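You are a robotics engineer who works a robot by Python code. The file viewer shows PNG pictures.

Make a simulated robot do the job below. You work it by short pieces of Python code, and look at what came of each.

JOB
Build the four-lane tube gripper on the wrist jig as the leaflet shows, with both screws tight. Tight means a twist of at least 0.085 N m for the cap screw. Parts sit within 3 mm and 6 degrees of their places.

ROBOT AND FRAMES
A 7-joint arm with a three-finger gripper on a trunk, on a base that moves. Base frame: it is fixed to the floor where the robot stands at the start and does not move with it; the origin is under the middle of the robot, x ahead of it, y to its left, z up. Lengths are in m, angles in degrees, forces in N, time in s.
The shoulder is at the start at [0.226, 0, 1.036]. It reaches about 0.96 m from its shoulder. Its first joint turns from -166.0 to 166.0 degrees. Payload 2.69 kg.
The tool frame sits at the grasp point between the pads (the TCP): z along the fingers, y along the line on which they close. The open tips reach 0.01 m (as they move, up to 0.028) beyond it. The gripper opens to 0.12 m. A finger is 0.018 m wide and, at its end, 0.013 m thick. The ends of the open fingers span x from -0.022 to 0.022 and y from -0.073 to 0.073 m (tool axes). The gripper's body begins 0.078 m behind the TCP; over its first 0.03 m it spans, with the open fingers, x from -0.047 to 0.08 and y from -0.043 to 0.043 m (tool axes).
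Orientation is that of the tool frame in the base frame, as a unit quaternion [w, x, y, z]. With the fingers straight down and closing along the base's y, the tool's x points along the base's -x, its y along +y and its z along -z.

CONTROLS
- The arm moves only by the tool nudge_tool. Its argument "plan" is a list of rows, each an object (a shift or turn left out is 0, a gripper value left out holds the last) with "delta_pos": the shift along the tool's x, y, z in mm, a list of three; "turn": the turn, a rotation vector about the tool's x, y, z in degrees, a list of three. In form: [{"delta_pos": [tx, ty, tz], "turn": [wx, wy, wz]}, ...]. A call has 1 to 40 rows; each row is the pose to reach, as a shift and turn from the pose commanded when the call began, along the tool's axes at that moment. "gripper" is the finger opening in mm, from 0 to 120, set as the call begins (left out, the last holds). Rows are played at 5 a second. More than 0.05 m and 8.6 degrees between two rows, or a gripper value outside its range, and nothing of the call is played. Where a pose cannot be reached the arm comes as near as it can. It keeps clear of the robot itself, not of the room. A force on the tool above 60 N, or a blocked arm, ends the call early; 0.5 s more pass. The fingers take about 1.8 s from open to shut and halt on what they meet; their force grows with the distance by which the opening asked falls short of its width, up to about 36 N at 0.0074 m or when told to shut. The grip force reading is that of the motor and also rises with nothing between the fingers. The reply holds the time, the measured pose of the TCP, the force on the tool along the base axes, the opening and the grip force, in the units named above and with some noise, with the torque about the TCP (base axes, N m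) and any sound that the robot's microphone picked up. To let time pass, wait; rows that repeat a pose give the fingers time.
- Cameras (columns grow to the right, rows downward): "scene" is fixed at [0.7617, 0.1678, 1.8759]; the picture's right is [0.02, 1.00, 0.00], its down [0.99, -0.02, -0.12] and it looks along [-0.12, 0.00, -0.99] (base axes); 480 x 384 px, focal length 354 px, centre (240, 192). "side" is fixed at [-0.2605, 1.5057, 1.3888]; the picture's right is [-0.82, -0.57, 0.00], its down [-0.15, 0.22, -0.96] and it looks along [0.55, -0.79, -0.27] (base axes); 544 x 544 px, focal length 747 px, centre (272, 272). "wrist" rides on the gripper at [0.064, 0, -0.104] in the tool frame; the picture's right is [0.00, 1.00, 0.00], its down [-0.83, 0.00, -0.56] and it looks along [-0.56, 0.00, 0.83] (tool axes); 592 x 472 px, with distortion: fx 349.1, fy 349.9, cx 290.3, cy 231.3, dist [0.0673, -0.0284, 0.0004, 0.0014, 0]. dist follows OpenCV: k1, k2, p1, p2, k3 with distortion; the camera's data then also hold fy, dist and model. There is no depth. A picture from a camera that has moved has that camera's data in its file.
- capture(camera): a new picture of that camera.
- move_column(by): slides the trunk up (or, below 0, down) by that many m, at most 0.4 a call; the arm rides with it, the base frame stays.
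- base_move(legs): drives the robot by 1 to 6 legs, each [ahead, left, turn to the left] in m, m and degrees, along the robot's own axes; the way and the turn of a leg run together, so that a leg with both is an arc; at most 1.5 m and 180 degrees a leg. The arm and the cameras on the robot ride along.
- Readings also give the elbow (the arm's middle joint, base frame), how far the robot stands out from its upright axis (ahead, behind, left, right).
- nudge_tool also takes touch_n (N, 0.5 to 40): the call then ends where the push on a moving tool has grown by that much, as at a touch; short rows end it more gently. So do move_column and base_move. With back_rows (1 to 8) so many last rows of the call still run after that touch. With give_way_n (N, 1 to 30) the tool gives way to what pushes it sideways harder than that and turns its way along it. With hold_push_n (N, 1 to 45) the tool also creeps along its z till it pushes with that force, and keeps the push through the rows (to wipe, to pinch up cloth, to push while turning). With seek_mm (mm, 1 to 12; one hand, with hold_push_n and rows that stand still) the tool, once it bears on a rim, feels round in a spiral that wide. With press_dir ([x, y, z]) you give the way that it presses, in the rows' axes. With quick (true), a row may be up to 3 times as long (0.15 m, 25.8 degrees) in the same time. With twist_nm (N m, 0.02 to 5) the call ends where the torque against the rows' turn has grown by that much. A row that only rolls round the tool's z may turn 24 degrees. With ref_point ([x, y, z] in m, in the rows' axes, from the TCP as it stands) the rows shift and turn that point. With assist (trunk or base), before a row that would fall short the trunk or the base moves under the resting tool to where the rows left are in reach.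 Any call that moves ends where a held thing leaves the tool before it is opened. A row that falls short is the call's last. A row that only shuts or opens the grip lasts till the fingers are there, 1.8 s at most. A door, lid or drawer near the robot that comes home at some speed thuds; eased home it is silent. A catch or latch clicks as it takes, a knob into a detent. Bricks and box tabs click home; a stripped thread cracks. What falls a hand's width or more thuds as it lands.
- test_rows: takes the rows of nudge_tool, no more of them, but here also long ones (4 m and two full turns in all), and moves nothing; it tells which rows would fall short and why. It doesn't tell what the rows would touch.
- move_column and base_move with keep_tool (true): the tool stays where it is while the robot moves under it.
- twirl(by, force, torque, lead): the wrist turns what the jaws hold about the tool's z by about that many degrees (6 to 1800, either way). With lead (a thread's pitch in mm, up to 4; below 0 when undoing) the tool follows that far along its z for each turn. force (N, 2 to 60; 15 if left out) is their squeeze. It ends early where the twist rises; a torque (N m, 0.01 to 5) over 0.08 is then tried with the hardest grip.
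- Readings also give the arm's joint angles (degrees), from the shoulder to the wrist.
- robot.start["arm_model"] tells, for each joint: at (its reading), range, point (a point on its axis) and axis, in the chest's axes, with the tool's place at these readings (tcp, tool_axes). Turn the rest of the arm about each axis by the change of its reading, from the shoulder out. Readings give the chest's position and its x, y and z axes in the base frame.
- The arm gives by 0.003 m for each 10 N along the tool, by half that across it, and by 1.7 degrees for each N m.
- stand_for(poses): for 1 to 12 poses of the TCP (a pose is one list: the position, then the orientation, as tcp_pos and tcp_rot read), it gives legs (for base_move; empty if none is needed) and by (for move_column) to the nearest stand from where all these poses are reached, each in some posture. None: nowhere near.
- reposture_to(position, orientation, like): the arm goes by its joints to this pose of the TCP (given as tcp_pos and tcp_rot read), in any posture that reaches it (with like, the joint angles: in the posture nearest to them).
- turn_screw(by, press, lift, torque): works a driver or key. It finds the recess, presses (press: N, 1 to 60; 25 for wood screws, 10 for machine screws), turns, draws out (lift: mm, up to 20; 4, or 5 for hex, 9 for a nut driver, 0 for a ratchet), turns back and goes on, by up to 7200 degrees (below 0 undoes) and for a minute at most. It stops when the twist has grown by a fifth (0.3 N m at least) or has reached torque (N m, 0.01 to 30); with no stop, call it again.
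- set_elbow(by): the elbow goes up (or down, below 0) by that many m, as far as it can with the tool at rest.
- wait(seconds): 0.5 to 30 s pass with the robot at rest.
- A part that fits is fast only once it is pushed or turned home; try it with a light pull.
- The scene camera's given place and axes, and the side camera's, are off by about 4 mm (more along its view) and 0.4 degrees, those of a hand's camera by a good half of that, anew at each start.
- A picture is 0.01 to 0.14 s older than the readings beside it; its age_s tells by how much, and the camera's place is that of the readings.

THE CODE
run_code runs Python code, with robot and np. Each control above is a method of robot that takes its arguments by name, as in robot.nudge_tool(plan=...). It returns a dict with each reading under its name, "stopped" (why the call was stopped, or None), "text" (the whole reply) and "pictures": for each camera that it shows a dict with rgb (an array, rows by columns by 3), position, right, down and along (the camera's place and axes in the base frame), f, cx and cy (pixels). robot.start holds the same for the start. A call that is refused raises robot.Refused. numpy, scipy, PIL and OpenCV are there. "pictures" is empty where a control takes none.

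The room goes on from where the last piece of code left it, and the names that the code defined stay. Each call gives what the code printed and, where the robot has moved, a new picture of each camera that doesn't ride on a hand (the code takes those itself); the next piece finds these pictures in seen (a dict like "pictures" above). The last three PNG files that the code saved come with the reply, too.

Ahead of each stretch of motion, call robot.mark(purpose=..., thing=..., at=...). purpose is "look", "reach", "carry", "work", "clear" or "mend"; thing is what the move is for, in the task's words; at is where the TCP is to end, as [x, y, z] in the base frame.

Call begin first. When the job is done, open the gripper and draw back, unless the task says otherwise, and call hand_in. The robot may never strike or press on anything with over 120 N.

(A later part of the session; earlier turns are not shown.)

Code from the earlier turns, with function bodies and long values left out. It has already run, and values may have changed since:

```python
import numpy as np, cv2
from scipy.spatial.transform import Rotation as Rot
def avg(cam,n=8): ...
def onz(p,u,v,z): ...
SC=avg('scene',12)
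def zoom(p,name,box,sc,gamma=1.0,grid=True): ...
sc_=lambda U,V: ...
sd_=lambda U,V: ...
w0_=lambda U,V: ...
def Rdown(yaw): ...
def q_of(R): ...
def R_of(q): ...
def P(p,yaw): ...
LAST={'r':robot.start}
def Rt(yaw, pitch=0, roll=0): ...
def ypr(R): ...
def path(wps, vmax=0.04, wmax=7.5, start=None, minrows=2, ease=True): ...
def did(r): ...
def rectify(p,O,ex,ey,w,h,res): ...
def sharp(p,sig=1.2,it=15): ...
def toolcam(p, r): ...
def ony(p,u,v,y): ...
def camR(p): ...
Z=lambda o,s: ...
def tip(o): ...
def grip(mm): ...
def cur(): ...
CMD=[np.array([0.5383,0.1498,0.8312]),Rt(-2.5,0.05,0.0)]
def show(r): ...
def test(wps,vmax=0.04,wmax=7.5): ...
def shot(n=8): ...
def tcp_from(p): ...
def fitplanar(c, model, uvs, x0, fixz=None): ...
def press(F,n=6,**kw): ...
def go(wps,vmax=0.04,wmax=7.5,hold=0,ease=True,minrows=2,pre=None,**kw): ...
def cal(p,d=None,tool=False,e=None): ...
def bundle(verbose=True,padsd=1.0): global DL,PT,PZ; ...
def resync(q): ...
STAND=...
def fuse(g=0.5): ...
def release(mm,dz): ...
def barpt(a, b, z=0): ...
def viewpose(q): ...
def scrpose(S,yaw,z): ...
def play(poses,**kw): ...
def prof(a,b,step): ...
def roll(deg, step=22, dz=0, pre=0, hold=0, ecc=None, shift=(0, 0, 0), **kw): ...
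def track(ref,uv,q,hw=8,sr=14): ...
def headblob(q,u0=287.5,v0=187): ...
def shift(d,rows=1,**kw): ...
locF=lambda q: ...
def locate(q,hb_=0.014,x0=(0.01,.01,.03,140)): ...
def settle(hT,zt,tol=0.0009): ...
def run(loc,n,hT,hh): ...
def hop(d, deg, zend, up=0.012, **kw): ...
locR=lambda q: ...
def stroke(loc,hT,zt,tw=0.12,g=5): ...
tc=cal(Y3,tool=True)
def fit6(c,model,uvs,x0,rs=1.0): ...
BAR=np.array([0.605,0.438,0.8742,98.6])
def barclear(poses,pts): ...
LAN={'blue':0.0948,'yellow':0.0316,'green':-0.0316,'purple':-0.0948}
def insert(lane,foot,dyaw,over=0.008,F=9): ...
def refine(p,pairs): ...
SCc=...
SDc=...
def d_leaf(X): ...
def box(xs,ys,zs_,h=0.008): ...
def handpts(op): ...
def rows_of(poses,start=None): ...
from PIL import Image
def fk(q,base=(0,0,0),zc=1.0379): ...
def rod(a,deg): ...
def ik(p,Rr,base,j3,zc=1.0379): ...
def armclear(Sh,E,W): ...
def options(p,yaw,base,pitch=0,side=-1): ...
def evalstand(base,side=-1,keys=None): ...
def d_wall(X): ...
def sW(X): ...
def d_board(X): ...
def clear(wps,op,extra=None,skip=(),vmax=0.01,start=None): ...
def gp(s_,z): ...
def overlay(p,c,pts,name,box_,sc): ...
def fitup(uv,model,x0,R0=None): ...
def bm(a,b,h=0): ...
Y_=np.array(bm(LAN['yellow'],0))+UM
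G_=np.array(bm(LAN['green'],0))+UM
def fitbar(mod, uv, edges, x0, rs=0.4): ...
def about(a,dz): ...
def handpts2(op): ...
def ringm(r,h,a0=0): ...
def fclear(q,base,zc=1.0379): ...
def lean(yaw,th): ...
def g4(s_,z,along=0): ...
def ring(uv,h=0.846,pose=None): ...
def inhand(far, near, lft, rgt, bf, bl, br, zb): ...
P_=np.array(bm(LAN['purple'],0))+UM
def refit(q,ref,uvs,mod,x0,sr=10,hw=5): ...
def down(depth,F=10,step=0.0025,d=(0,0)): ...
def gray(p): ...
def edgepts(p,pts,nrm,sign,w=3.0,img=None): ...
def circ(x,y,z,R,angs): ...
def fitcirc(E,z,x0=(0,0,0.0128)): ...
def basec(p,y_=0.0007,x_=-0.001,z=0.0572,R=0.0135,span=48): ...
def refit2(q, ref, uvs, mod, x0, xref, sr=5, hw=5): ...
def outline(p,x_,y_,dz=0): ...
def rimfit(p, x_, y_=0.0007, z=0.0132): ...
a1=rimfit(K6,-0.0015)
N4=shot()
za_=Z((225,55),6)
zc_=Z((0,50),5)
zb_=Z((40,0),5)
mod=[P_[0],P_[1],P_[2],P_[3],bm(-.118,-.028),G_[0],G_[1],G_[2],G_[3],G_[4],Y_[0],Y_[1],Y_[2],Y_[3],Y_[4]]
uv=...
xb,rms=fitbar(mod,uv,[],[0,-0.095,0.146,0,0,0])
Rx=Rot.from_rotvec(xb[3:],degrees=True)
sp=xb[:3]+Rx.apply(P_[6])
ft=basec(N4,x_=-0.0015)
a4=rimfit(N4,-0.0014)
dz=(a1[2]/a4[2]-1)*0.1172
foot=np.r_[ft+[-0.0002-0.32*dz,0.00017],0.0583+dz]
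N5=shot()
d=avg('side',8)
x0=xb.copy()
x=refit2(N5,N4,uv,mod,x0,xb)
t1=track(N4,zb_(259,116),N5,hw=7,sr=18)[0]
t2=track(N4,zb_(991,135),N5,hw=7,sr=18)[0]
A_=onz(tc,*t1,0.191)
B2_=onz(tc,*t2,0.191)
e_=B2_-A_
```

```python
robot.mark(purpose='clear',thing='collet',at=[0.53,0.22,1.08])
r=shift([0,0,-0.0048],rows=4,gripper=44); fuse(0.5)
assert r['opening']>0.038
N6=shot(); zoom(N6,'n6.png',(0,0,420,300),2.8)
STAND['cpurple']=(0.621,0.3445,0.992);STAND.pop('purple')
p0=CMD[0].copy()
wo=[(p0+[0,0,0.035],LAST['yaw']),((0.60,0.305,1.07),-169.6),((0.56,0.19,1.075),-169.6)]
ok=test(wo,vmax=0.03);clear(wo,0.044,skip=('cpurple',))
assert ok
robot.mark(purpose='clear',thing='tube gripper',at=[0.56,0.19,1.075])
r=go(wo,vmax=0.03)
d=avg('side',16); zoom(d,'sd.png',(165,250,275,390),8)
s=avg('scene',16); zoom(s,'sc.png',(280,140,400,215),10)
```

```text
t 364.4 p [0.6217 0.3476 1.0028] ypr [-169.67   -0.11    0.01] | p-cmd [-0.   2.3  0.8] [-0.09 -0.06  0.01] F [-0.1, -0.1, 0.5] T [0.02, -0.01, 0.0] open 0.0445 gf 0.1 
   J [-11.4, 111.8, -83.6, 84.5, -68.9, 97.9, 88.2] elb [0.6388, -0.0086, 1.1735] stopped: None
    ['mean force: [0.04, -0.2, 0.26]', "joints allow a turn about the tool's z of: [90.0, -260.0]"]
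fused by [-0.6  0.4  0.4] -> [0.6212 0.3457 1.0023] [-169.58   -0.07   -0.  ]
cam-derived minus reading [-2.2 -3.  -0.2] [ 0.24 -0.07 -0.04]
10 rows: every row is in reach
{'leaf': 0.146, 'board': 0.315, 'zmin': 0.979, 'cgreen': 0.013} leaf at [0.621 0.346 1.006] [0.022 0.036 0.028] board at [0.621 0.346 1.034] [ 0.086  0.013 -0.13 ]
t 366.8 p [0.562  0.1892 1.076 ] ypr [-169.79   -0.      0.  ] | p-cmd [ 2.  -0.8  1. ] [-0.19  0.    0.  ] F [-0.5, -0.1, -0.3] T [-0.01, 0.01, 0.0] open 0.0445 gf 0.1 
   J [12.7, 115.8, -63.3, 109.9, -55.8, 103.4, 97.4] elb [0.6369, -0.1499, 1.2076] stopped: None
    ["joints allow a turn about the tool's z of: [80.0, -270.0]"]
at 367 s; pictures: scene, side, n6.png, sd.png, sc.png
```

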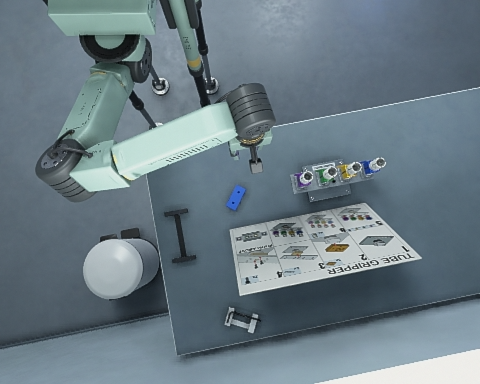

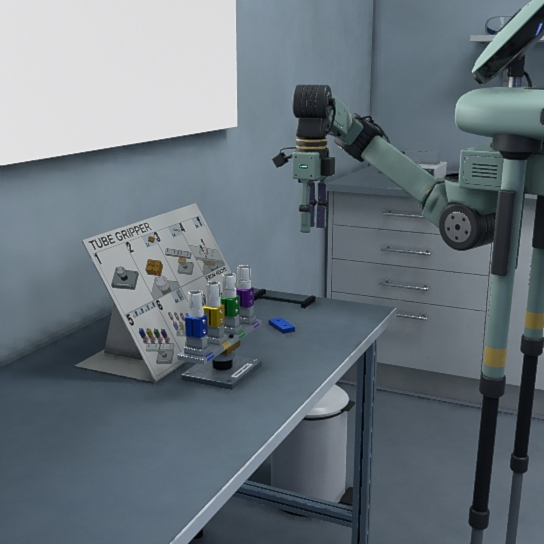

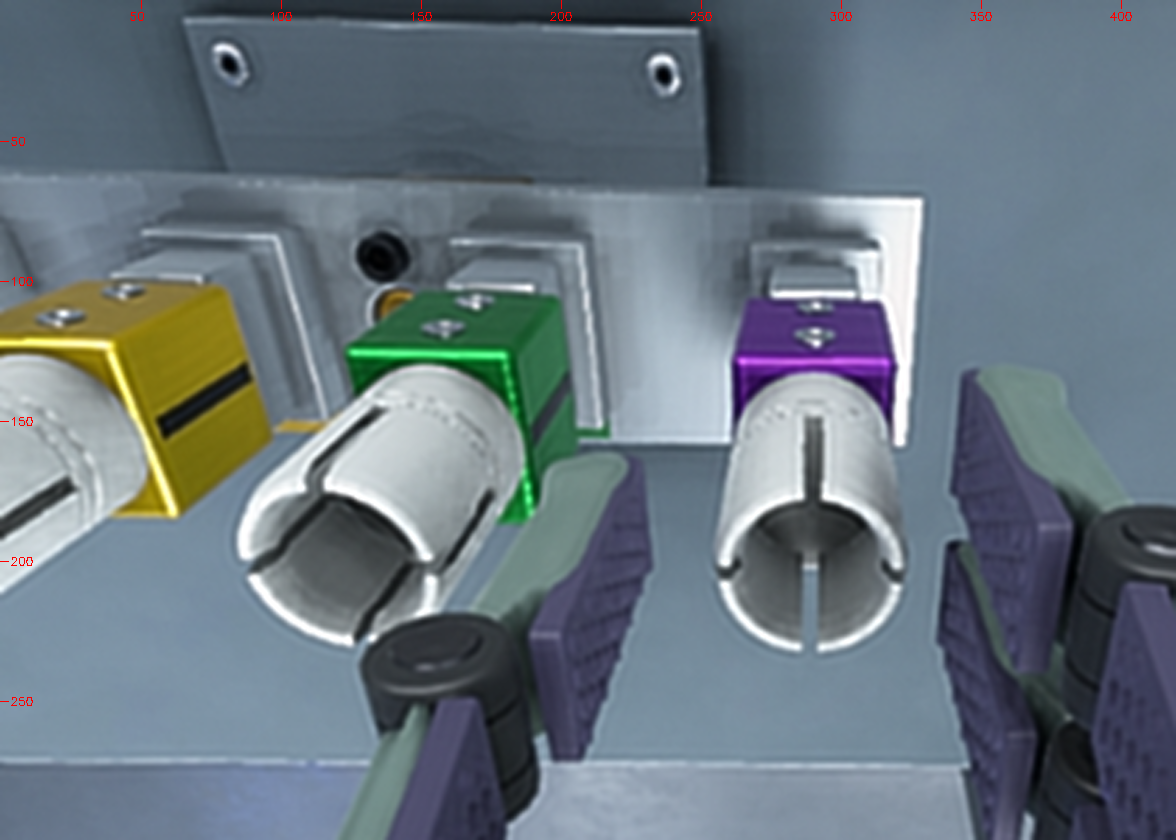

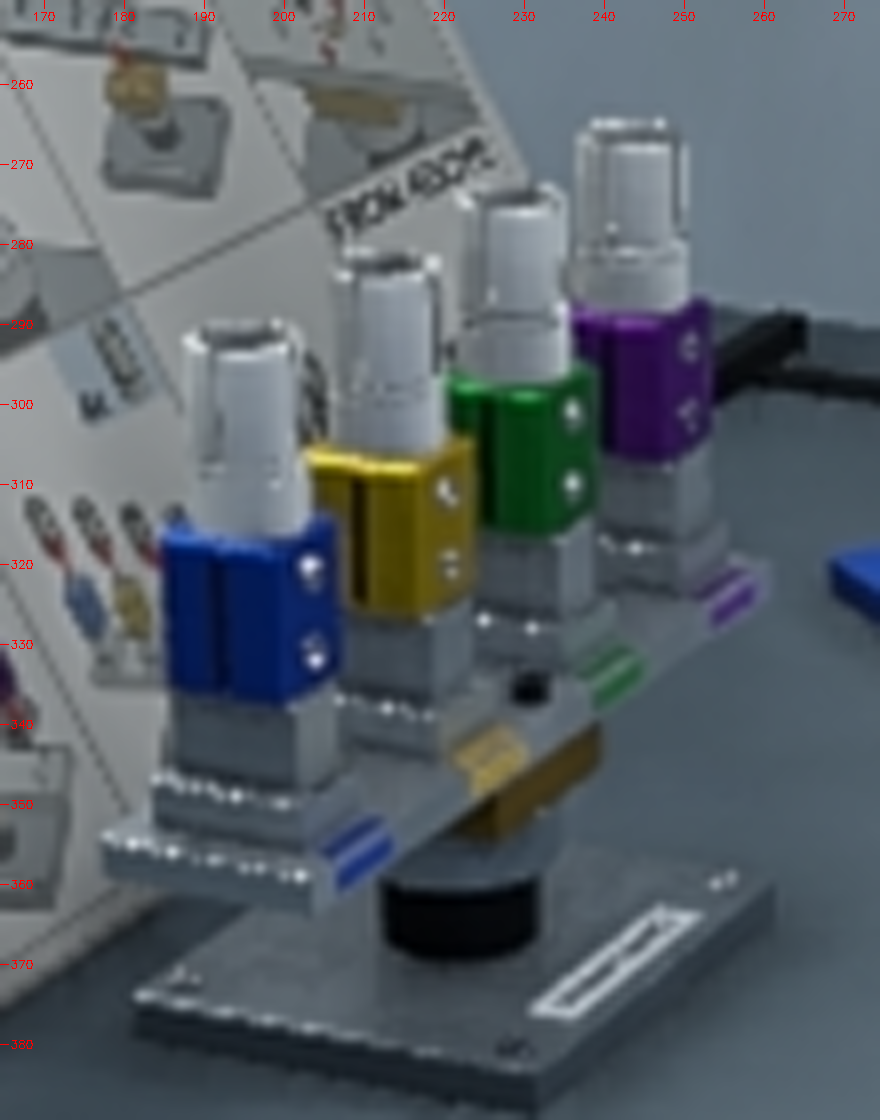

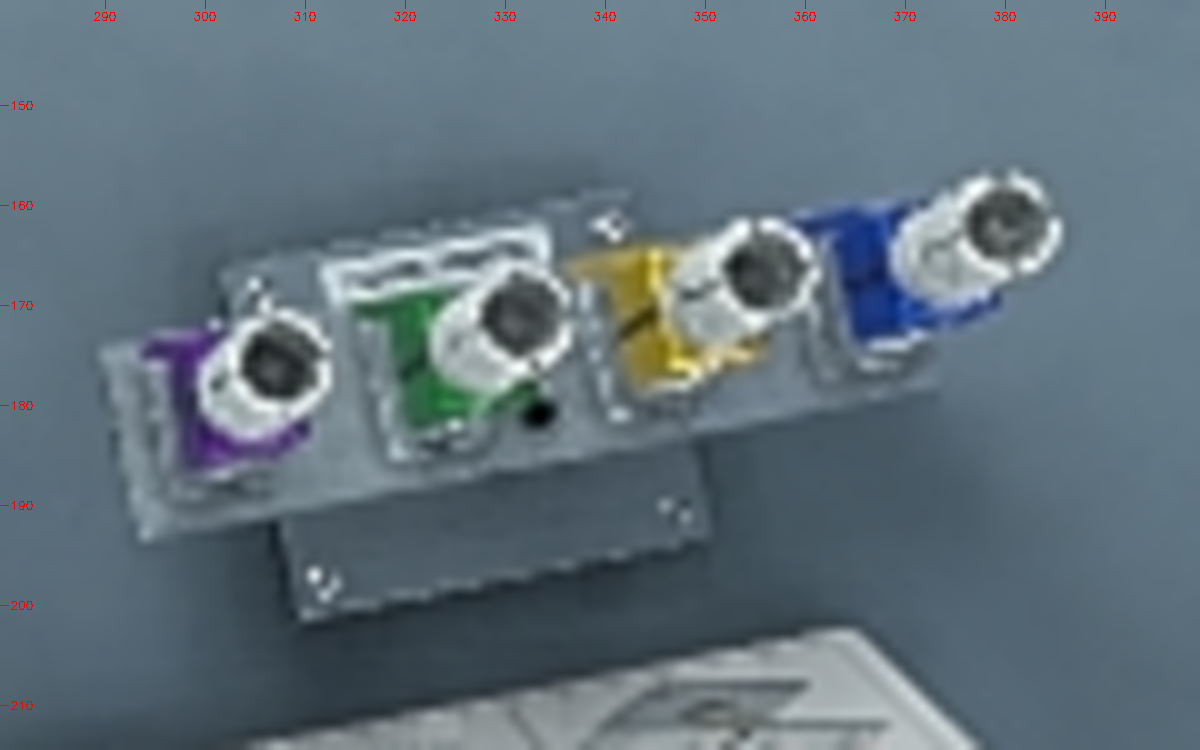

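```python
s0=SC if isinstance(SC,dict) else robot.start['pictures']['scene']
for nm,uv_ in [('leaflet corner L',(421,258)),('leaflet corner R',(240,294)),('leaflet low',(229,229)),('key stand',(242,320)),('screw block',(236,197)),('bar stand a',(176,212)),('bar stand b',(184,259)),('bin',(131,233)),('jig corner',(310,200))]:
    t_,m_=track(s0,uv_,s,hw=8,sr=6);print(nm,(t_-uv_).round(2),round(float(m_),2))
a=np.hstack([np.asarray(s0['rgb'],float)[130:370,70:440],np.asarray(s['rgb'],float)[130:370,70:440]])
Image.fromarray(cv2.resize(np.clip(a,0,255).astype(np.uint8),None,fx=2,fy=2,interpolation=cv2.INTER_CUBIC)).save('cmp.png')
BAR[:]=[0.6045,0.437,0.8737,99.95]
pts=np.array([barpt(LAN[k]+0.0126*np.cos(t),0.0126*np.sin(t),h) for k in LAN for t in np.arange(0,6.28,0.4) for h in (0.1165,)]+[barpt(a_,b_) for a_ in(-.118,.118) for b_ in(-.028,.028)])
overlay(d,SDc,pts,'o1.png',(165,250,275,390),8);overlay(s,SCc,pts,'o2.png',(280,140,400,215),10)
```

```text
leaflet corner L [-0.04  0.02] 1.0
leaflet corner R [0.05 0.06] 1.0
leaflet low [0.05 0.01] 1.0
key stand [-0.07  0.01] 1.0
screw block [0.   0.23] 0.9
bar stand a [2.72 6.07] 0.03
bar stand b [-4.85 -6.5 ] 0.02
bin [-0.05  0.04] 1.0
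jig corner [0.02 0.09] 0.95
at 367 s; pictures: cmp.png, o1.png, o2.png
```

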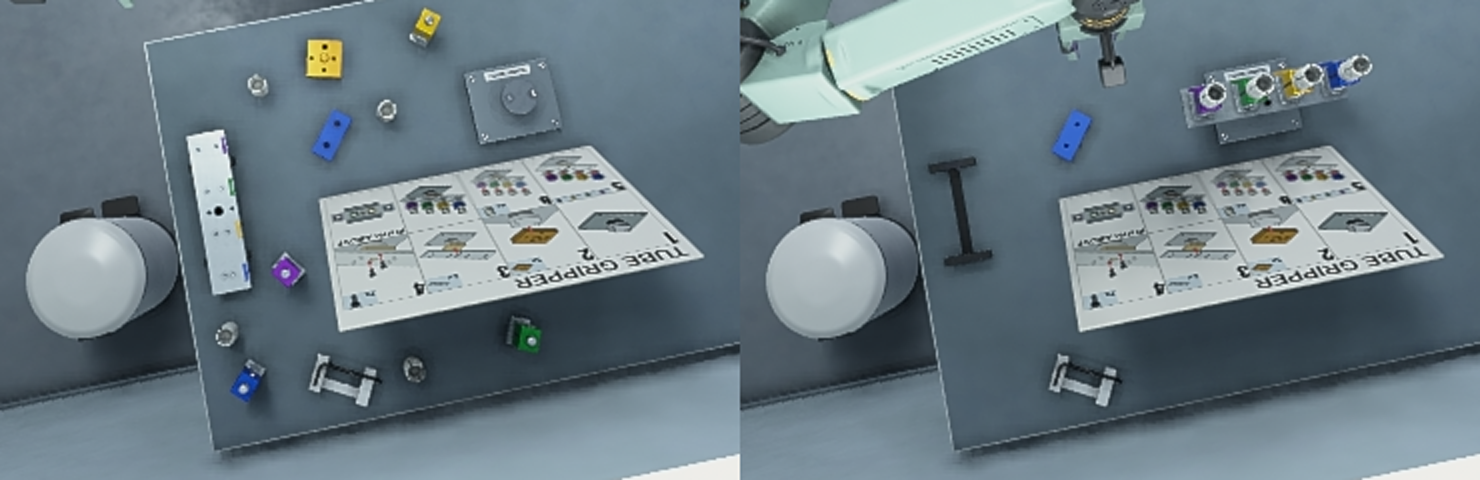

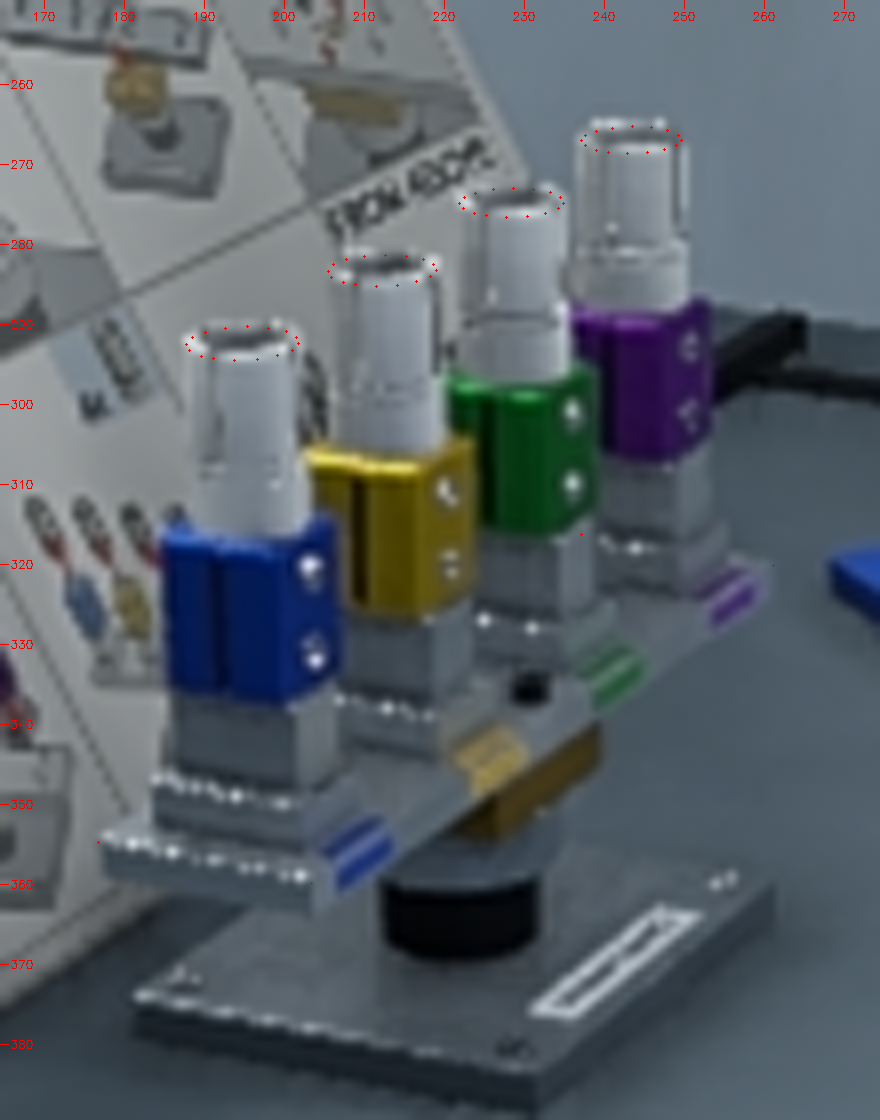

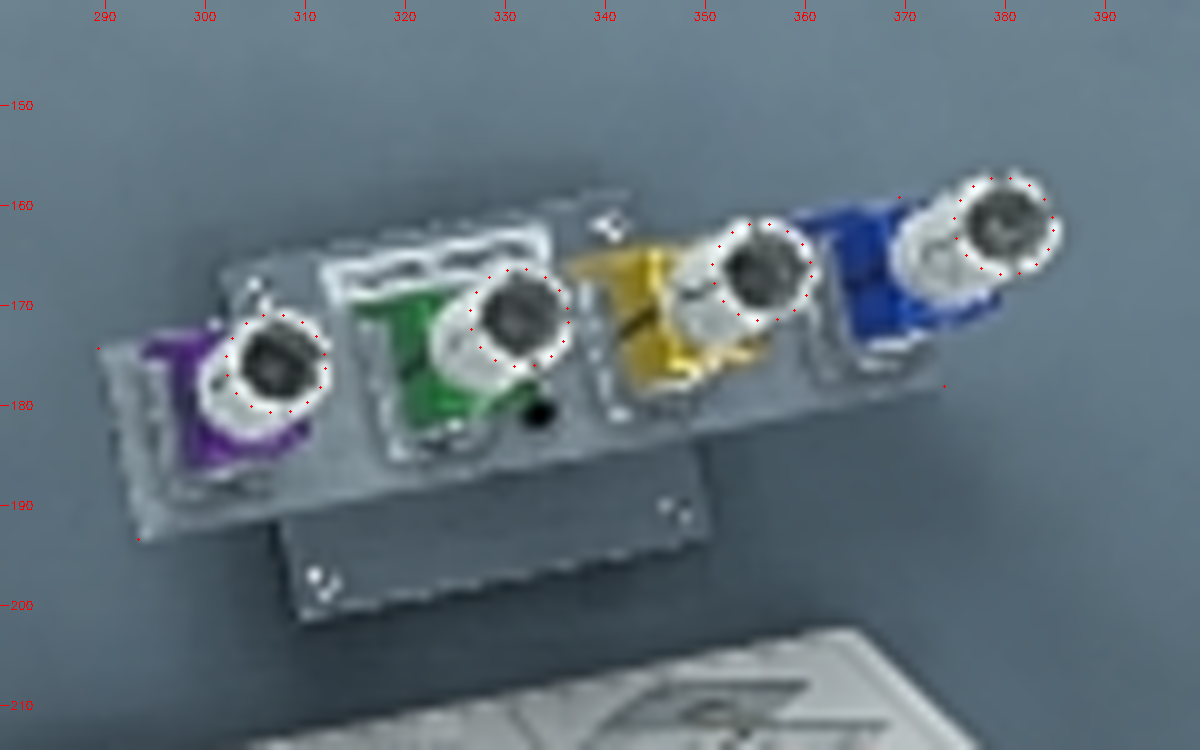

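Request:
hand_in()

```text
Handed in.
```

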